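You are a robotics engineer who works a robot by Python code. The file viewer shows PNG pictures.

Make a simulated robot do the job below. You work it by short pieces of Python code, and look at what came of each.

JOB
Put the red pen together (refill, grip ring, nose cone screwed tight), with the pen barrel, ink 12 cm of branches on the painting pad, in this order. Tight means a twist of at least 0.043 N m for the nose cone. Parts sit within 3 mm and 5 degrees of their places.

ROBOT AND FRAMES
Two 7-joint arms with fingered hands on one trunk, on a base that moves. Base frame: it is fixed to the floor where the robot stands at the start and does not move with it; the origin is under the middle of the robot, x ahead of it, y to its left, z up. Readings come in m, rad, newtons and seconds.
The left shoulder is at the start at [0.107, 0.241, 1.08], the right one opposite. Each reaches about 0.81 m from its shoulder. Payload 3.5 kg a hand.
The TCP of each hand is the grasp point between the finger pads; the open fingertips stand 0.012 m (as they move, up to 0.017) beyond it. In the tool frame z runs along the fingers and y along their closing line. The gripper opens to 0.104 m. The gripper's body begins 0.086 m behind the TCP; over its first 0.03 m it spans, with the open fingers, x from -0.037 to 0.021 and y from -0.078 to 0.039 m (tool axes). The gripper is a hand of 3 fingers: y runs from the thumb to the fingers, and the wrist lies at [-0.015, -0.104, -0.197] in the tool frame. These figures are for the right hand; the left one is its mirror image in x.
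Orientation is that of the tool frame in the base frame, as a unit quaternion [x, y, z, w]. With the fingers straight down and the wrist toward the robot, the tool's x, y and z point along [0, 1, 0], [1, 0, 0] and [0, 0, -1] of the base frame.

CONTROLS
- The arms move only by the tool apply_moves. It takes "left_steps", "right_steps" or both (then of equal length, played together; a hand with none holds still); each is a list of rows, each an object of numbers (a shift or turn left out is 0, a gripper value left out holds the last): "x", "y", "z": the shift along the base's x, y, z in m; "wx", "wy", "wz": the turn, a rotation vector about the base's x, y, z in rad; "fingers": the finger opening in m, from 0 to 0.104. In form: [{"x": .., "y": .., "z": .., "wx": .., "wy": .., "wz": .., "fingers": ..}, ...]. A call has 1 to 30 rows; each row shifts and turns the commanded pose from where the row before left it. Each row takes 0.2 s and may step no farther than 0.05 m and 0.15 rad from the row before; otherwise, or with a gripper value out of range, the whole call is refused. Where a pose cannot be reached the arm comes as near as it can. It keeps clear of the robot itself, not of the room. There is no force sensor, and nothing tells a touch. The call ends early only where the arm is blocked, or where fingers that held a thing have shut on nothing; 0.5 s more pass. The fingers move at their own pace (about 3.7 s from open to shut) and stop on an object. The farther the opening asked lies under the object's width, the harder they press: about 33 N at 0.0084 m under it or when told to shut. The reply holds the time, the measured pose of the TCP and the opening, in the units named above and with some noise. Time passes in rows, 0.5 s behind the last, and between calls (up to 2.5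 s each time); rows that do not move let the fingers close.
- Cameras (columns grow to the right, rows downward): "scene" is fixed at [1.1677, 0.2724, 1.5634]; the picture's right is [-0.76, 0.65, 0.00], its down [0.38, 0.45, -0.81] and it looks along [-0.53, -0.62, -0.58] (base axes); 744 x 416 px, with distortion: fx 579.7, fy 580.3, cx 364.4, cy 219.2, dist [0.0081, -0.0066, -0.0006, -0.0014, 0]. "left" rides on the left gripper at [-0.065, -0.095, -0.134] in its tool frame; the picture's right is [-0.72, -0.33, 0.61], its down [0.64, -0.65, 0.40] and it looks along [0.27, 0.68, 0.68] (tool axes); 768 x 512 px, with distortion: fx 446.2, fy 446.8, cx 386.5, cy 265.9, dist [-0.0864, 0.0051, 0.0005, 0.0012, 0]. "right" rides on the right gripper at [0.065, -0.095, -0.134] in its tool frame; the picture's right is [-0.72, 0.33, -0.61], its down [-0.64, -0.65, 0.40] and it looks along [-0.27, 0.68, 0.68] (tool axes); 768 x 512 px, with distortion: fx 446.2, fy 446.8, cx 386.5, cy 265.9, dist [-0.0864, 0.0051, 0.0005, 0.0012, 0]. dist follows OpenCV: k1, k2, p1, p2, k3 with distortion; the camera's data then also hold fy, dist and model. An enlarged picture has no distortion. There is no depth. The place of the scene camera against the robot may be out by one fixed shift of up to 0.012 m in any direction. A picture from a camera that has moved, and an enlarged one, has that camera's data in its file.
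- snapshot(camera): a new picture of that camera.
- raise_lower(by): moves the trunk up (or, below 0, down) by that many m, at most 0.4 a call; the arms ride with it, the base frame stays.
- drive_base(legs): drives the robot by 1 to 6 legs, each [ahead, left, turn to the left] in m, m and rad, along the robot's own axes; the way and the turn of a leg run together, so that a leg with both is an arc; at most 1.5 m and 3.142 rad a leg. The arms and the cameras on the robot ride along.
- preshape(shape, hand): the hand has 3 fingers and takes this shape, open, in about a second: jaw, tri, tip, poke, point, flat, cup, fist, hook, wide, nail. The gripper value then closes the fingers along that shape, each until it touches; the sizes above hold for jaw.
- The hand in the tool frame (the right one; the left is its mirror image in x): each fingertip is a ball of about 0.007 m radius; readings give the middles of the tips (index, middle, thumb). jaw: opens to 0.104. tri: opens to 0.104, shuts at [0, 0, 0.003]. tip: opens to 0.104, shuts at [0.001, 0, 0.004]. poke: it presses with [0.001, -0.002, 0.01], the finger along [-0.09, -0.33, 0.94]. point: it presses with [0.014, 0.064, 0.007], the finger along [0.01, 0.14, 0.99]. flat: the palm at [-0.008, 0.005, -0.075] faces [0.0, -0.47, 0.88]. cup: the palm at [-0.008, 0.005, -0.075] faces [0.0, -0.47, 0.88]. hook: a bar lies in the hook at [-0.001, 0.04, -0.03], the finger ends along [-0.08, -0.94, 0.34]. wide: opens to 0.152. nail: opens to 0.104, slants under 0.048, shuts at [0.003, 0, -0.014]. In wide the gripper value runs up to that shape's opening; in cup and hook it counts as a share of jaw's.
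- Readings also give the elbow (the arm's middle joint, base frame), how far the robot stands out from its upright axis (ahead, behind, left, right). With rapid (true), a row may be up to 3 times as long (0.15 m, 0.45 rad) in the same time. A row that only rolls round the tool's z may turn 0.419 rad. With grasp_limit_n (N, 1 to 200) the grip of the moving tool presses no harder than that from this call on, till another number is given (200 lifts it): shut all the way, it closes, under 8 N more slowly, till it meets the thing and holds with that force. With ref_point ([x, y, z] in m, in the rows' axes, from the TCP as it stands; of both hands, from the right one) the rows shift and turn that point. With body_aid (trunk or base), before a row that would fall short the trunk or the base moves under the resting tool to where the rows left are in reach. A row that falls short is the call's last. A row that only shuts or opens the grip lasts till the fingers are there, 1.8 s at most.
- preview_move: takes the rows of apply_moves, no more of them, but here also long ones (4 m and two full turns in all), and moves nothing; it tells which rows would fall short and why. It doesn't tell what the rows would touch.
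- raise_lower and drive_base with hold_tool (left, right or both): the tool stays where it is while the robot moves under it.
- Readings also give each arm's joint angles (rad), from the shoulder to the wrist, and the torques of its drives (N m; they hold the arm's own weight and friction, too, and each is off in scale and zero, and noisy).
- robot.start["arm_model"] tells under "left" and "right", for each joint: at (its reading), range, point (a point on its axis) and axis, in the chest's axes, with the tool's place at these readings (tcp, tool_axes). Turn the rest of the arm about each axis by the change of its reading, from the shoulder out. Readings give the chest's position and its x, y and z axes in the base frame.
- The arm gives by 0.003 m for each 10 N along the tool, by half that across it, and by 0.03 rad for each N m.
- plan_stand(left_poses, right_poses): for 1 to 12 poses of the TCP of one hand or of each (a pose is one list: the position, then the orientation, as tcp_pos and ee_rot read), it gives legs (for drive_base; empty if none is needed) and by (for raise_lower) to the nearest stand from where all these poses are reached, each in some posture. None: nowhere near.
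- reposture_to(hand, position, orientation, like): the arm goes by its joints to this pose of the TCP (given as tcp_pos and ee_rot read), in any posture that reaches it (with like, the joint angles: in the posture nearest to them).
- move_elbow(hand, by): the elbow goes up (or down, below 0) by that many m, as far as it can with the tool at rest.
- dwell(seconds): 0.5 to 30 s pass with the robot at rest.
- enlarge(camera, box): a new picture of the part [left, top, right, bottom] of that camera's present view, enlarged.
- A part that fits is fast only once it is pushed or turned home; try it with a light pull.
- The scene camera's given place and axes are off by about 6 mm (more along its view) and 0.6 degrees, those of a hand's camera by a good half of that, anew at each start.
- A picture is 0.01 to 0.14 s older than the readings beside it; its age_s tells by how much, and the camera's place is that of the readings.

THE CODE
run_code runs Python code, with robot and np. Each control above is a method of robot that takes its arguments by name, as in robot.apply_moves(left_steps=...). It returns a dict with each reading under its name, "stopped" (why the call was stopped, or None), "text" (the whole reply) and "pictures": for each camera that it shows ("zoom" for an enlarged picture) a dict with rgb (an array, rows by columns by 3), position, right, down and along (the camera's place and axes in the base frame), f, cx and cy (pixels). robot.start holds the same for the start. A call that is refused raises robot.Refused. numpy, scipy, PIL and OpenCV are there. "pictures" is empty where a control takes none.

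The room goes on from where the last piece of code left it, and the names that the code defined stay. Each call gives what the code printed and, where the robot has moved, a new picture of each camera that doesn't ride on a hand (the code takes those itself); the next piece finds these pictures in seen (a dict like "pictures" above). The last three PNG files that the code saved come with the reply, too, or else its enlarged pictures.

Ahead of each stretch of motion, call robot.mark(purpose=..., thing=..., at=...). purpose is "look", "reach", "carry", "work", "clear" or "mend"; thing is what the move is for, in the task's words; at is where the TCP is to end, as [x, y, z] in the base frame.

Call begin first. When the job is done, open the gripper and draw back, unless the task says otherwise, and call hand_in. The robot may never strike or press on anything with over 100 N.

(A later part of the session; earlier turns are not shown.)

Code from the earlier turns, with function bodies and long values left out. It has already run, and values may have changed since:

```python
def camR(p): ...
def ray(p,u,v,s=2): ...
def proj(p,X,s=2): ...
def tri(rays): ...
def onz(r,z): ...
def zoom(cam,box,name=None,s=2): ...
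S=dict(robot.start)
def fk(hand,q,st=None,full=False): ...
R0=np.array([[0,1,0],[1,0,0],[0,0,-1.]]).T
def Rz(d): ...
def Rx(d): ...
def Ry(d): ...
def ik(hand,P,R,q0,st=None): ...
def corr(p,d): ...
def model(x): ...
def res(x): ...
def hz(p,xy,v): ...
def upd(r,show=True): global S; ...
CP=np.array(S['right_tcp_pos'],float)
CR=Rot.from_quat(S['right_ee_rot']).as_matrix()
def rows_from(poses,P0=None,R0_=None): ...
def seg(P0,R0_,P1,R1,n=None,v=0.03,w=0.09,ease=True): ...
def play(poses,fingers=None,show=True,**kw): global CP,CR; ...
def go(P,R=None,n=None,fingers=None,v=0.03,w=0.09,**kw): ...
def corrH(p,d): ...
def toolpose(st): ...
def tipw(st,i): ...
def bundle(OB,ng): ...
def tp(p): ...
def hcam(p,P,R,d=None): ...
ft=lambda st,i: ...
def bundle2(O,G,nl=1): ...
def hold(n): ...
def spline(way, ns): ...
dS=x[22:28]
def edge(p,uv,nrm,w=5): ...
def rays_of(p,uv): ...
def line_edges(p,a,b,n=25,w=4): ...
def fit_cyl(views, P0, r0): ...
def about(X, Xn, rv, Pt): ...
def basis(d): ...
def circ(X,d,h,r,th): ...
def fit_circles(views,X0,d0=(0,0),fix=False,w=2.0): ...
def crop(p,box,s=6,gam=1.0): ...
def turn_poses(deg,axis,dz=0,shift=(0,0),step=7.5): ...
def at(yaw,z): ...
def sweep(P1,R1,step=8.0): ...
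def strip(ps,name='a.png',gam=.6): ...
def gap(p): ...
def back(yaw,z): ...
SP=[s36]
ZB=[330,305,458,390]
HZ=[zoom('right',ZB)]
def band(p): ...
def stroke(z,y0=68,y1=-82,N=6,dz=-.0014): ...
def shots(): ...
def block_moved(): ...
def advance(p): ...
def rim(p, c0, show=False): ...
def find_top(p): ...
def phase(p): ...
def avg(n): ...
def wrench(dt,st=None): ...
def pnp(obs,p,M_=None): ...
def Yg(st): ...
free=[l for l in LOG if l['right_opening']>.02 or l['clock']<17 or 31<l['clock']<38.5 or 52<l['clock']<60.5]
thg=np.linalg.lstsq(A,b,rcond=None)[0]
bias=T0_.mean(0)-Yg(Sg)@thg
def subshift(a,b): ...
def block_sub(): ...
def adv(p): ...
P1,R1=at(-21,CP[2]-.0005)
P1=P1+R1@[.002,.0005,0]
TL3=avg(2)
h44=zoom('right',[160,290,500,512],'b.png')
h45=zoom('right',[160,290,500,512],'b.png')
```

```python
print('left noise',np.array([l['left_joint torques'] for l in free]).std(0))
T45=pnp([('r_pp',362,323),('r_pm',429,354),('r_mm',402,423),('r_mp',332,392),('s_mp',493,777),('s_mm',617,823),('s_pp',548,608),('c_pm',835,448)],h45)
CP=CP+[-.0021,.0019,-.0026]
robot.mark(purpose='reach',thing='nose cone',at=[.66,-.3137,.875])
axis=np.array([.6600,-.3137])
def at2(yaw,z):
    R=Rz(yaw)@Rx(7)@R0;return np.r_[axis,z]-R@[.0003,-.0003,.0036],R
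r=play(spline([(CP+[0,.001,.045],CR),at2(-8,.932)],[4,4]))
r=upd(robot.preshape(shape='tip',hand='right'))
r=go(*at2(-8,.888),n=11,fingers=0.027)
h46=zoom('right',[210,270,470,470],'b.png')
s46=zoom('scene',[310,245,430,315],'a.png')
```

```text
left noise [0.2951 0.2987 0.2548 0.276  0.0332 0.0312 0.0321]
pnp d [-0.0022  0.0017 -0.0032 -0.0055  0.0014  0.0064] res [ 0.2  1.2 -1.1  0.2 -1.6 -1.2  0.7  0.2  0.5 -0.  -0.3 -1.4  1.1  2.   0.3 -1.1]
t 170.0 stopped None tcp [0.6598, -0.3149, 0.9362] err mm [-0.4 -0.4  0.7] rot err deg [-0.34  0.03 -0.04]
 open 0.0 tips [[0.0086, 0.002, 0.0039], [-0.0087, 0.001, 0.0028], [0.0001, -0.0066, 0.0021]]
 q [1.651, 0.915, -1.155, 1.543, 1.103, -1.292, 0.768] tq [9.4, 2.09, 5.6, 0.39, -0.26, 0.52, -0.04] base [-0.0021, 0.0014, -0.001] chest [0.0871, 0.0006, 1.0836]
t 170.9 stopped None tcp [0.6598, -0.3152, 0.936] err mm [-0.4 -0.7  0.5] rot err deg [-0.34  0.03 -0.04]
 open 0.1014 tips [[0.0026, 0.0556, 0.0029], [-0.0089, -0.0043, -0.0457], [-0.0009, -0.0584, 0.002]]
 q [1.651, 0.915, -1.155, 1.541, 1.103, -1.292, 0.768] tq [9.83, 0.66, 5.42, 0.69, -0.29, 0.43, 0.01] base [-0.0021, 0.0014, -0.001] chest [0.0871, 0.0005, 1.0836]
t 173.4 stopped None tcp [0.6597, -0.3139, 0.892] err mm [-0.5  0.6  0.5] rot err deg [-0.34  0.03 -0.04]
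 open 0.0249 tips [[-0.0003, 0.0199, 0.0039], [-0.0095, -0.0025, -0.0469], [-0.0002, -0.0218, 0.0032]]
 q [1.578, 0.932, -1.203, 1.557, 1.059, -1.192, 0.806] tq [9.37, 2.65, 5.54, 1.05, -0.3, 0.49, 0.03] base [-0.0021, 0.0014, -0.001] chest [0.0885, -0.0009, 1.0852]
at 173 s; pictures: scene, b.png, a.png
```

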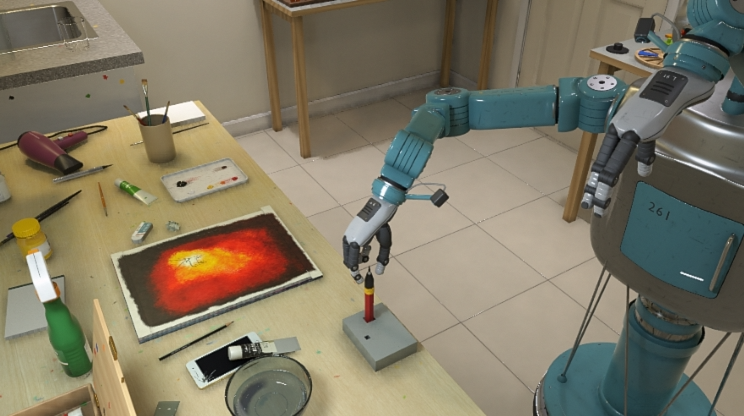

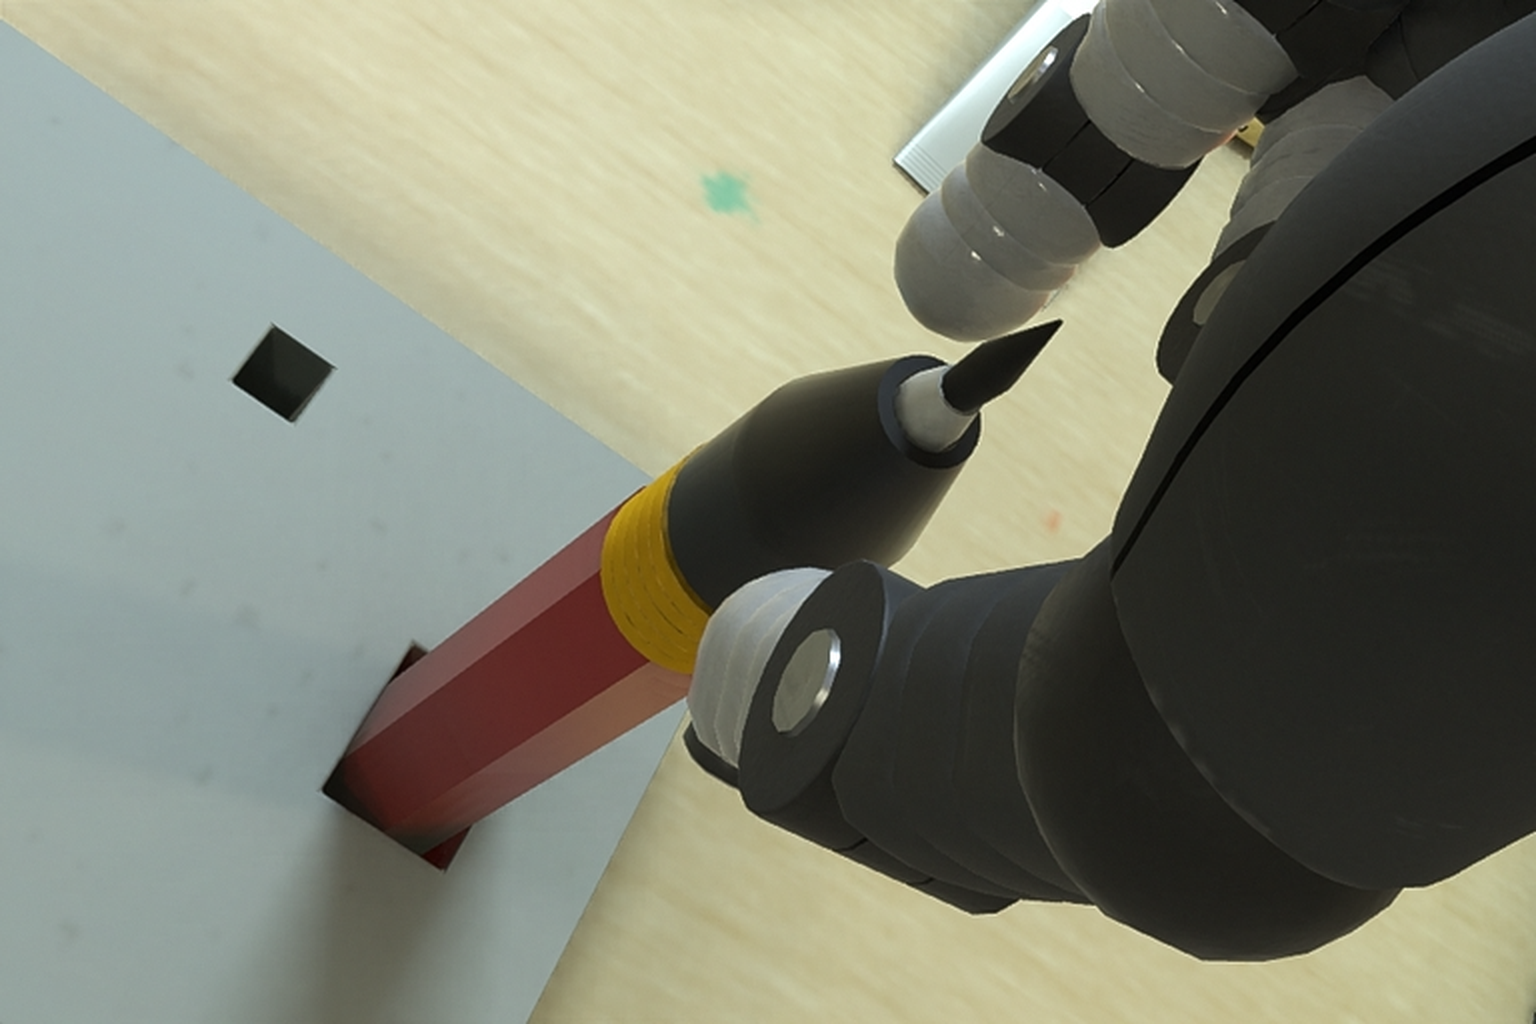

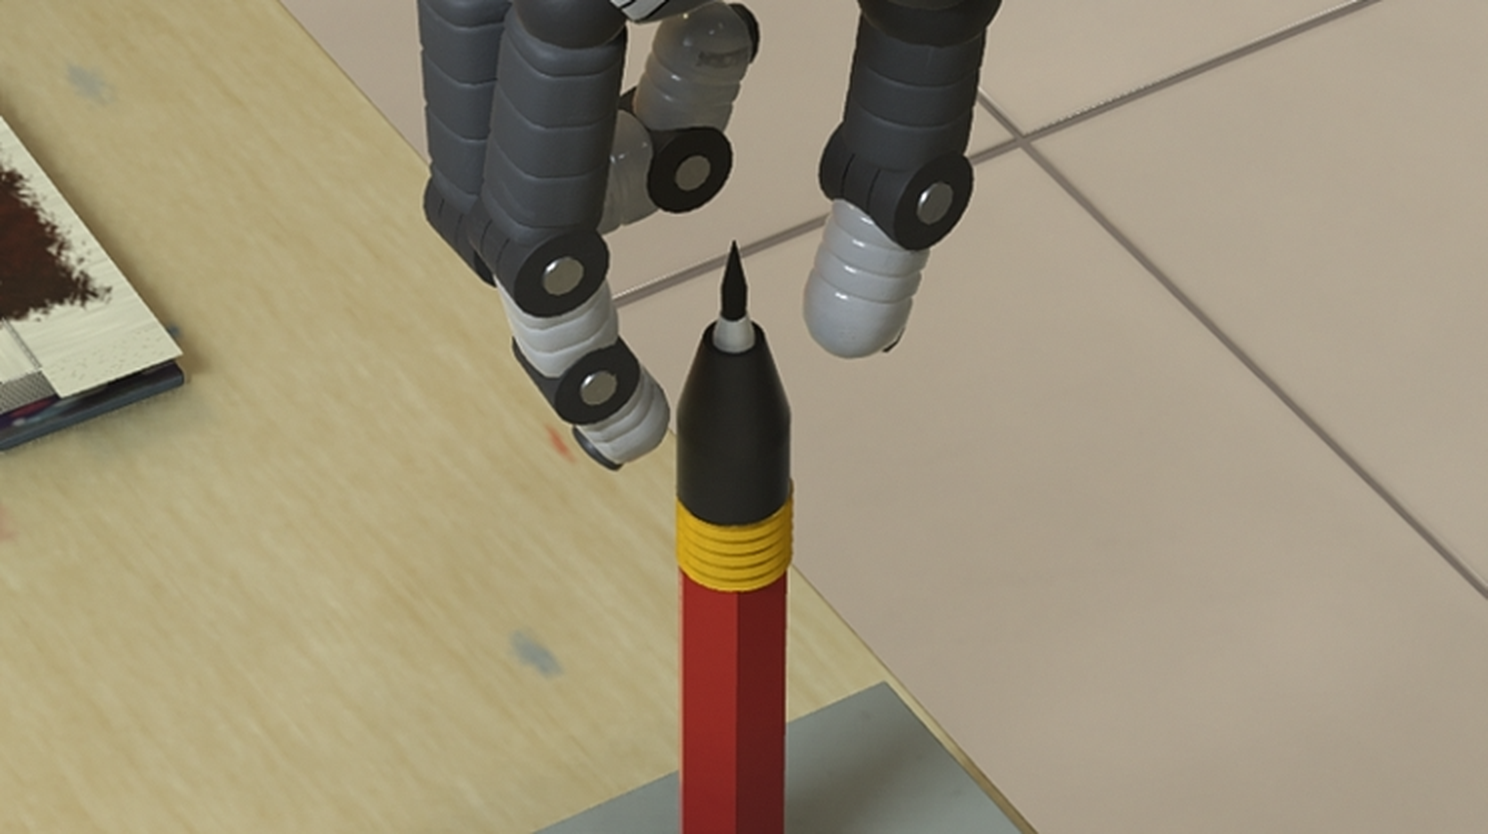

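```python
T46=pnp([('r_pp',273,322),('r_pm',338,368),('r_mm',293,424),('r_mp',229,379),('s_mp',319,792),('s_mm',446,873),('s_pp',413,638)],h46)
X,e=tri([ray(hcam(h46,*T46),1062,320),ray(corr(s46,dS),735,239)]);X2,e2=tri([ray(hcam(h46,*T46),929,411),ray(corr(s46,dS),734,338)]);print(X,e,X2,e2)
axis=X2[:2].copy();P1,R1=at2(-8,.8712)
r=go(CP+P1-T46[0],n=4)
Tb=avg(3);bias=Tb.mean(0)-Yg(S)@thg;print(bias)
robot.mark(purpose='work',thing='nose cone',at=list(CP))
r=play(hold(1),fingers=0.0,grasp_limit_n=15)
def wrench(dt,st=None):
    st=st or S
    P,R,pts,axs=fk('right',st['right_joint angles'],st,full=True);X=P+R@[0,0,.003]
    J=np.c_[np.cross(axs,X-pts)@R,axs@R];sg=np.sqrt(np.array([.15,.5,.1,.15,.03,.02,.008])**2+(.05*dt)**2)
    A=np.vstack([J/sg[:,None],np.eye(6)[3:5]/[[.03],[.01]]]);b=np.r_[dt/sg,0,0]
    w=np.linalg.lstsq(A,b,rcond=None)[0];print('tool wrench',w,'+-',np.sqrt(np.diag(np.linalg.inv(A.T@A))),'res',(A@w-b).round(1));return w
Tg=avg(2);w=wrench(Tg.mean(0)-Yg(S)@thg-bias)
h47=zoom('right',[320,295,448,380],'b.png')
s47=zoom('scene',[310,245,430,315],'a.png')
```

```text
pnp d [-0.0004 -0.0003 -0.0008 -0.0079 -0.0027  0.0008] res [ 0.2  1.  -2.9 -2.2  0.4 -0.8  0.7  0.7  1.4 -1.2 -0.6 -1.1  0.4  3.7]
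[ 0.6604 -0.3137  0.913 ] [0.2, 0.2] [ 0.6604 -0.3137  0.8938] [0.2, 0.2]
t 174.5 stopped None tcp [0.6614, -0.314, 0.8756] err mm [0.4 0.2 0.1] rot err deg [-0.33  0.03 -0.13]
 open 0.0249 tips [[-0.0003, 0.0199, 0.0039], [-0.0095, -0.0025, -0.0469], [-0.0002, -0.0218, 0.0032]]
 q [1.548, 0.925, -1.208, 1.552, 1.037, -1.162, 0.817] tq [9.43, 1.8, 5.45, 0.74, -0.37, 0.49, 0.06] base [-0.0021, 0.0014, -0.001] chest [0.0886, -0.0009, 1.0852]
mean [ 9.6433  2.3733  5.5833  0.9    -0.27    0.3967  0.01  ] sd [0.0974 0.0694 0.0492 0.049  0.0163 0.0125 0.0141] tips [[-0.0003, 0.0199, 0.0039], [-0.0095, -0.0025, -0.0469], [-0.0002, -0.0218, 0.0032]]
[ 0.0256  0.2725  0.0263 -0.1454  0.0494 -0.0557  0.0032]
t 177.3 stopped None tcp [0.6595, -0.3122, 0.8745] err mm [-1.5  2.  -1. ] rot err deg [-0.34  0.03 -0.04]
 open 0.0108 tips [[0.0002, 0.0105, 0.0036], [-0.0087, -0.0033, -0.0519], [0.0, -0.0153, 0.0033]]
 q [1.546, 0.925, -1.208, 1.552, 1.035, -1.161, 0.817] tq [9.64, 2.43, 5.69, 1.02, -0.28, 0.31, -0.02] base [-0.0021, 0.0014, -0.001] chest [0.0886, -0.0009, 1.0852]
mean [ 9.41   2.615  5.32   0.925 -0.27   0.36  -0.005] sd [0.01  0.005 0.03  0.035 0.02  0.    0.005] tips [[0.0004, 0.0114, 0.0042], [-0.0091, -0.0029, -0.0574], [0.0, -0.0153, 0.0033]]
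tool wrench [-0.0823  0.1233  0.5688 -0.0026 -0.0003 -0.0103] +- [0.1147 0.244  0.2429 0.0296 0.01   0.0117] res [-0.4 -0.5  0.5 -0.5  0.1 -0.  -0.  -0.1 -0. ]
at 178 s; pictures: scene, b.png, a.png
```

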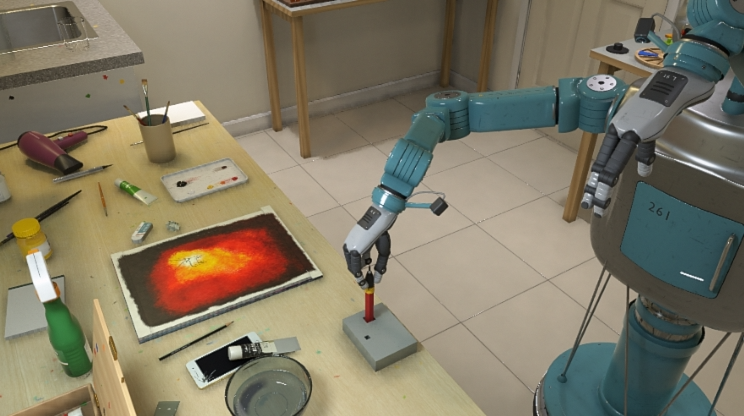

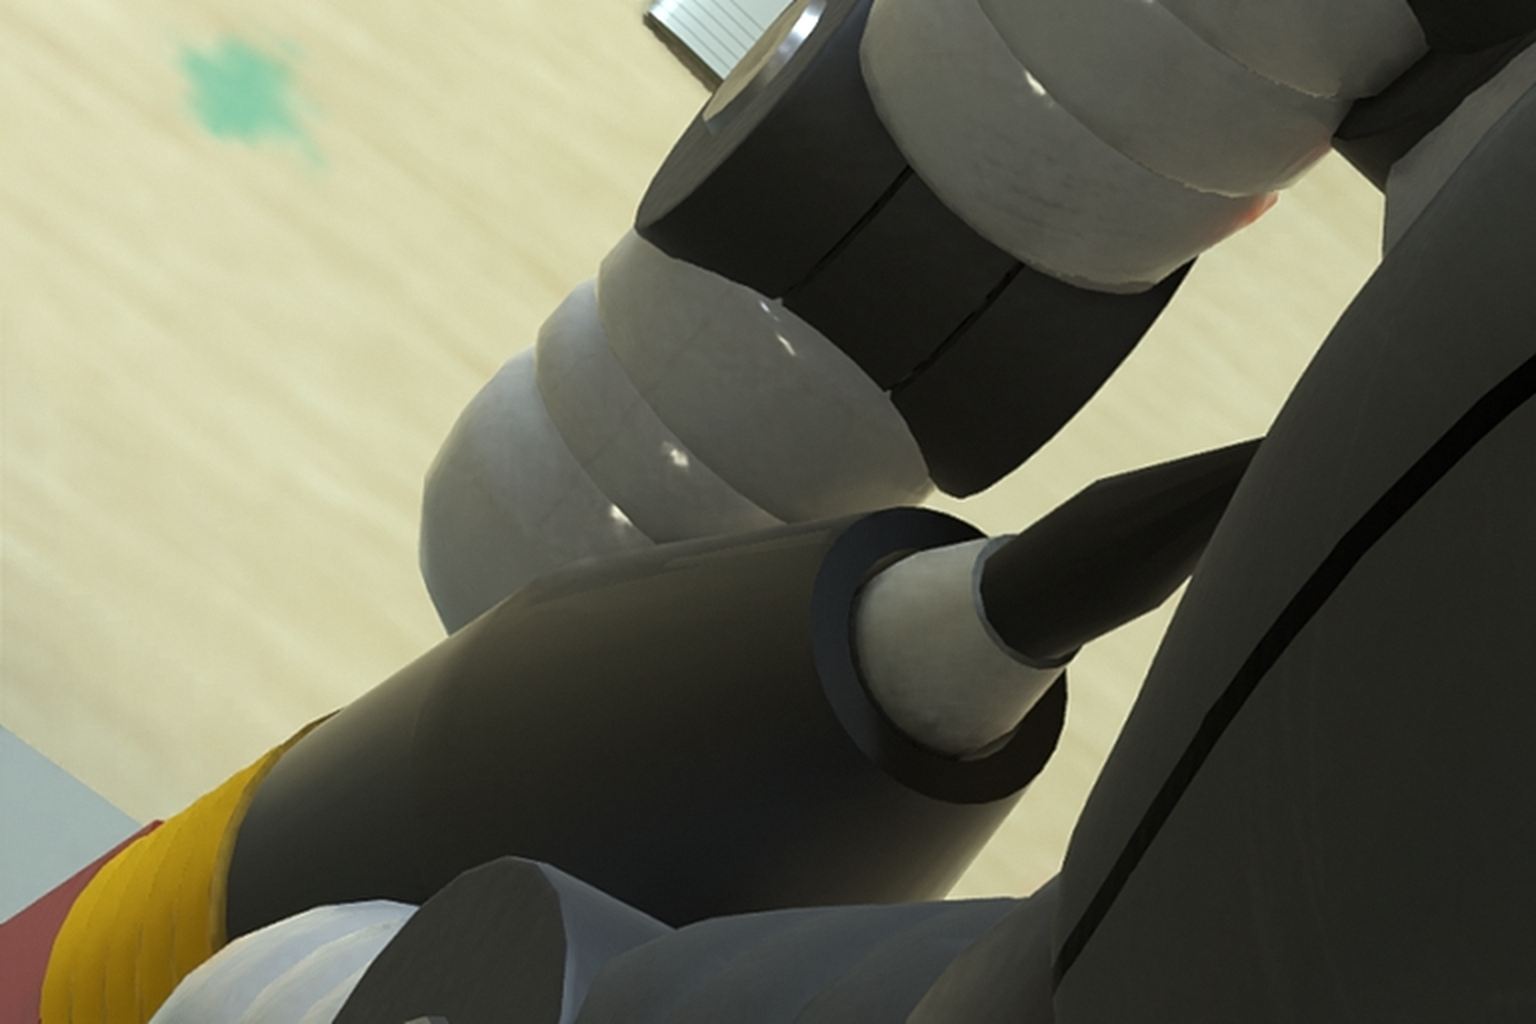

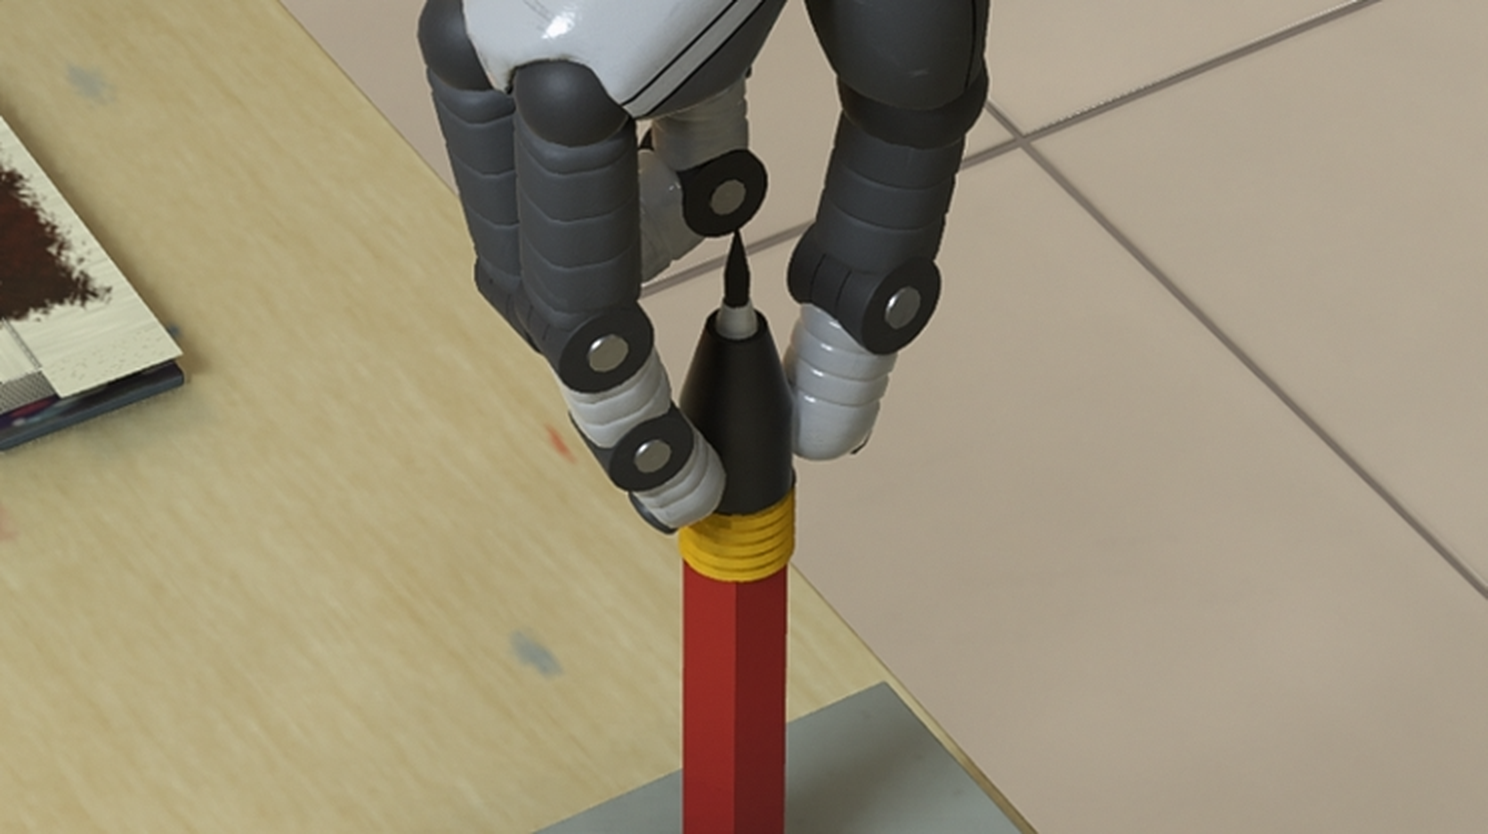

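```python
ZB2=[320,295,448,380]
def twist(deg,shift=(0,0,0)):
    a=CP+CR@[-.001,-.002,.0036]
    r=play([(a+Rz(deg*t)@(CP-a)+CR@np.array(shift)*t,Rz(deg*t)@CR) for t in(.5,1)])
    Tq=avg(1);w=wrench(Tq.mean(0)-Yg(S)@thg-bias);HZ.append(zoom('right',ZB2,'b.png'));SP.append(zoom('scene',[310,245,430,315],'a.png'));return w
w=twist(-12,(0.0003,.001,0))
```

```text
t 179.2 stopped None tcp [0.6614, -0.3143, 0.8756] err mm [-0.6  0.2  0. ] rot err deg [-0.01 -0.02  0.34]
 open 0.01 tips [[0.0004, 0.0114, 0.0042], [-0.0091, -0.0029, -0.0574], [-0.001, -0.0141, 0.003]]
 q [1.548, 0.892, -1.213, 1.581, 0.911, -1.276, 1.068] tq [9.91, 2.65, 5.33, 0.47, -0.66, 0.09, 0.02] base [-0.0021, 0.0014, -0.001] chest [0.0887, -0.0007, 1.0852]
mean [ 9.78  3.86  5.62  0.21 -0.85  0.14 -0.03] sd [0. 0. 0. 0. 0. 0. 0.] tips [[0.002, 0.0103, 0.0039], [-0.009, -0.0011, -0.0588], [-0.001, -0.0141, 0.003]]
tool wrench [-1.63    1.41   -0.1646 -0.0013  0.0004  0.0025] +- [0.1172 0.2631 0.2451 0.0294 0.01   0.0117] res [ 0.7 -0.8 -0.5 -0.3  0.1 -0.  -0.  -0.   0. ]
at 180 s; pictures: scene, b.png, a.png
```

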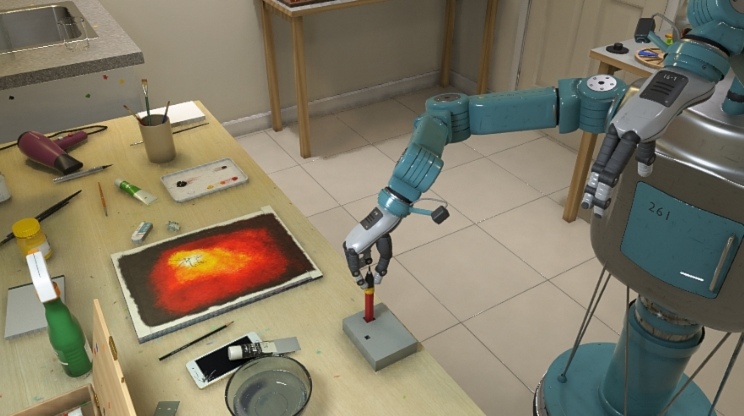

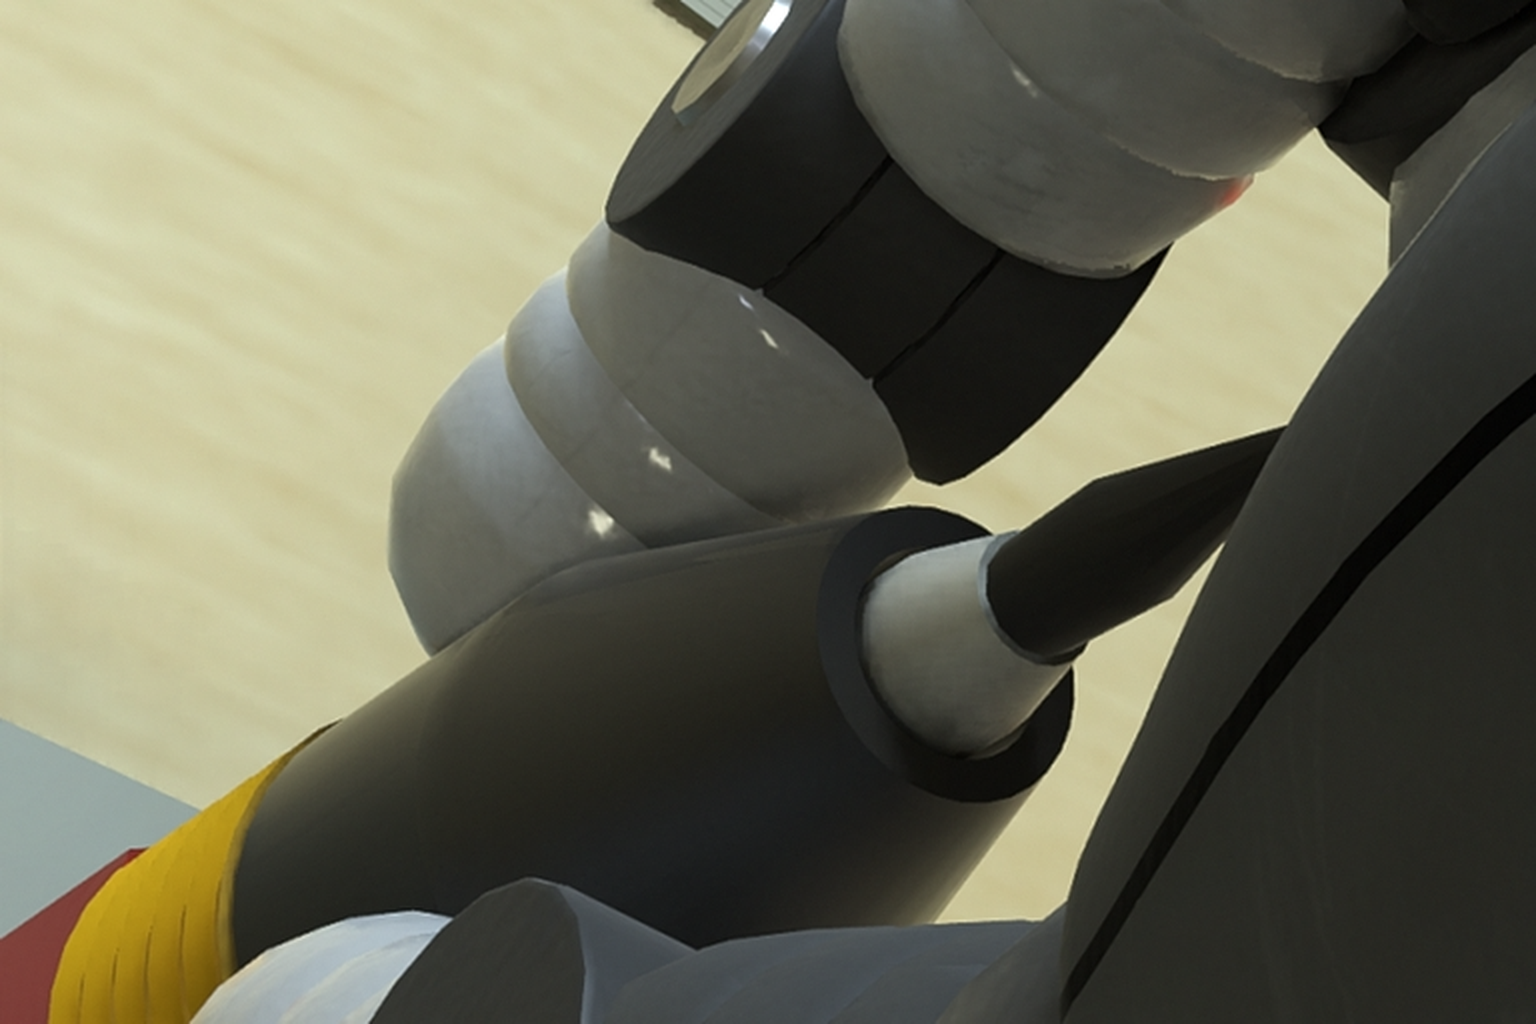

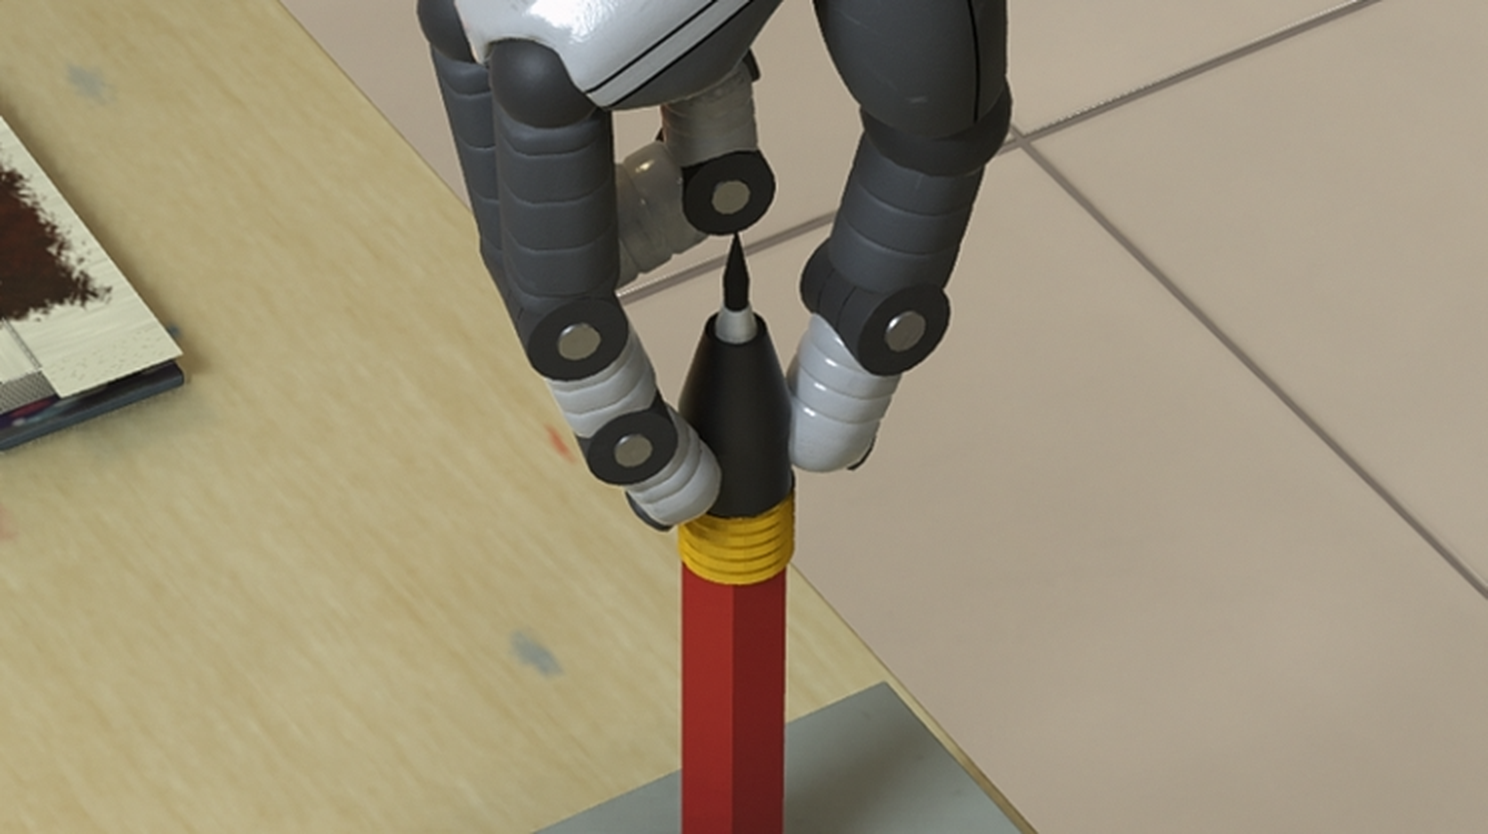

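```python
def twist(deg,shift=(0,0,0),**kw):
    a=CP+CR@[-.001,-.002,.0036]
    r=play([(a+Rz(deg*t)@(CP-a)+CR@np.array(shift)*min(1,t*1.5),Rz(deg*t)@CR) for t in(.5,1)],**kw)
    Tq=avg(1);w=wrench(Tq.mean(0)-Yg(S)@thg-bias);HZ.append(zoom('right',ZB2,'b.png'));SP.append(zoom('scene',[310,245,430,315],'a.png'));return w
w=twist(-10,(0.0,-.0007,0),grasp_limit_n=12)
```

```text
t 180.5 stopped None tcp [0.6618, -0.314, 0.8748] err mm [ 0.5  0.6 -0.8] rot err deg [ 0.11 -0.1   0.27]
 open 0.0105 tips [[0.0021, 0.009, 0.0044], [-0.009, -0.0011, -0.0588], [-0.0016, -0.0151, 0.0031]]
 q [1.548, 0.855, -1.215, 1.592, 0.829, -1.389, 1.262] tq [10.05, 4.25, 5.14, -0.17, -1.11, -0.36, 0.02] base [-0.0021, 0.0014, -0.001] chest [0.0886, -0.0005, 1.0852]
mean [ 9.85  4.02  5.17  0.12 -0.89 -0.23 -0.03] sd [0. 0. 0. 0. 0. 0. 0.] tips [[0.0023, 0.0098, 0.0039], [-0.009, -0.0011, -0.0588], [-0.0016, -0.0151, 0.0031]]
tool wrench [-2.428   0.967  -0.1909 -0.0023 -0.0002  0.0462] +- [0.1404 0.2667 0.2528 0.0292 0.01   0.0125] res [-0.9 -0.4  1.  -0.2  0.  -0.  -0.  -0.1 -0. ]
at 181 s; pictures: scene, b.png, a.png
```

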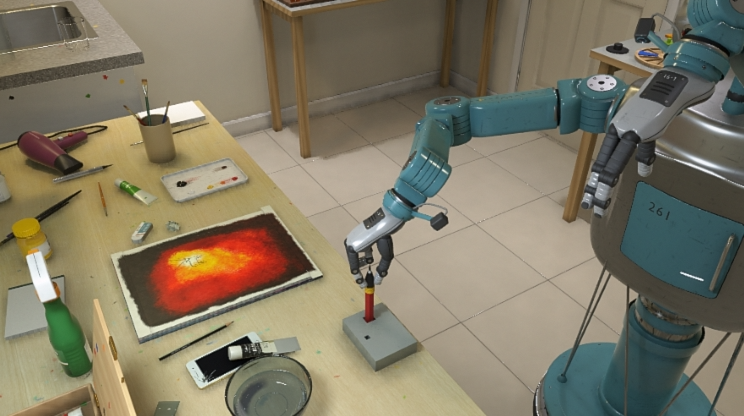

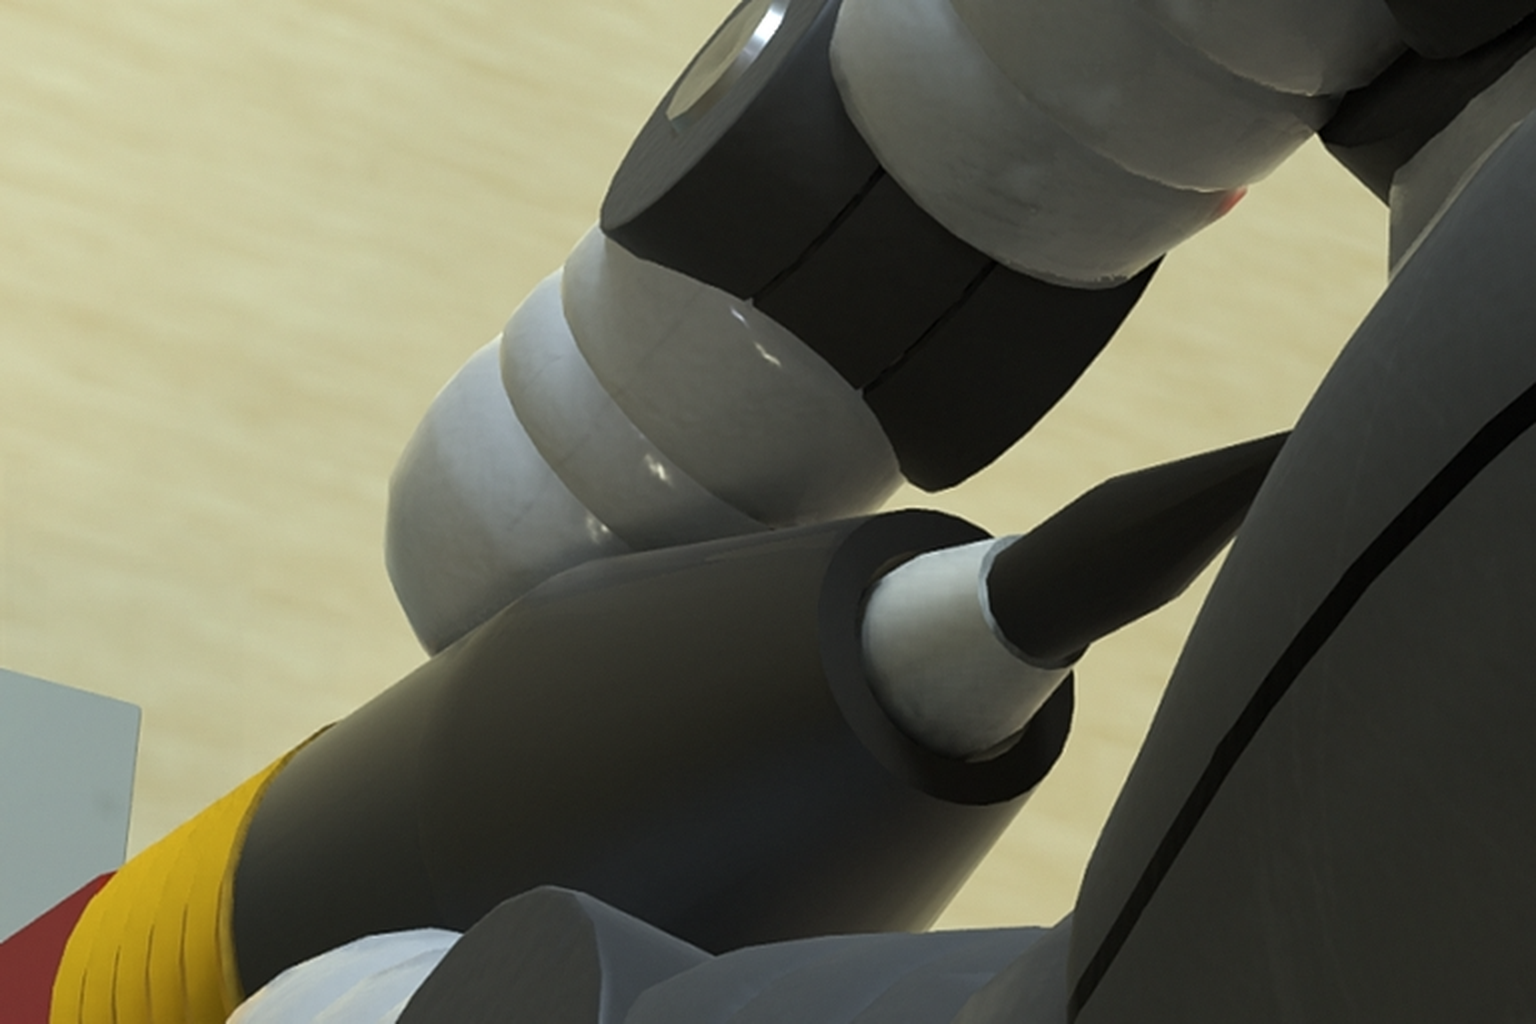

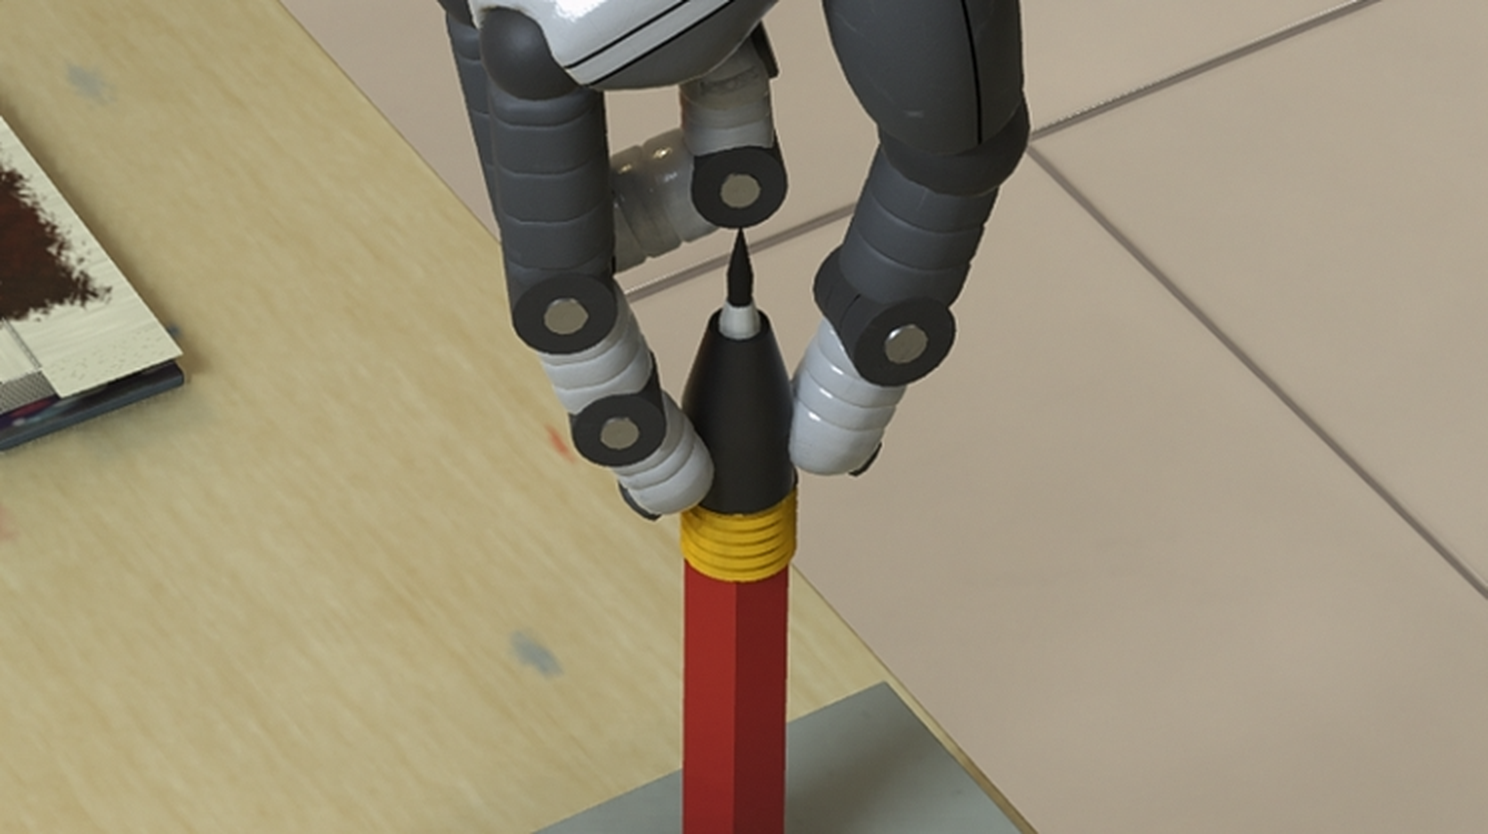

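```python
robot.mark(purpose='work',thing='nose cone',at=CP.tolist())
w=twist(-8,(-0.0008,0,0))
print(block_sub())
```

```text
t 181.9 stopped None tcp [0.6611, -0.3156, 0.8759] err mm [ 0.3 -0.1  0.4] rot err deg [-0.08 -0.07  0.3 ]
 open 0.0098 tips [[0.0011, 0.0106, 0.0039], [-0.009, -0.0011, -0.0588], [0.0003, -0.0166, 0.0027]]
 q [1.574, 0.827, -1.248, 1.59, 0.791, -1.475, 1.41] tq [9.97, 2.72, 5.17, 0.03, -0.73, -0.2, -0.05] base [-0.0021, 0.0014, -0.001] chest [0.0888, -0.0008, 1.0848]
mean [ 9.83  3.44  5.19  0.52 -0.61 -0.15  0.03] sd [0. 0. 0. 0. 0. 0. 0.] tips [[0.0013, 0.0117, 0.0045], [-0.009, -0.0011, -0.0588], [0.001, -0.0154, 0.0032]]
tool wrench [-1.3262 -0.0762 -0.1274  0.0043  0.0004  0.0863] +- [0.1228 0.2423 0.2484 0.029  0.01   0.0118] res [-0.5 -1.2  0.3  0.3 -0.2 -0.1 -0.   0.1  0. ]
219.0 219.0 3454.2 3454.2
[[-1.4199999570846558, -0.6600000262260437], [-0.28999999165534973, -0.10000000149011612], [-0.20000000298023224, -0.75], [-0.7400000095367432, -0.8100000023841858], [0.009999999776482582, -0.019999999552965164], [-1.2000000476837158, -0.7099999785423279]]
at 183 s; pictures: scene, b.png, a.png
```

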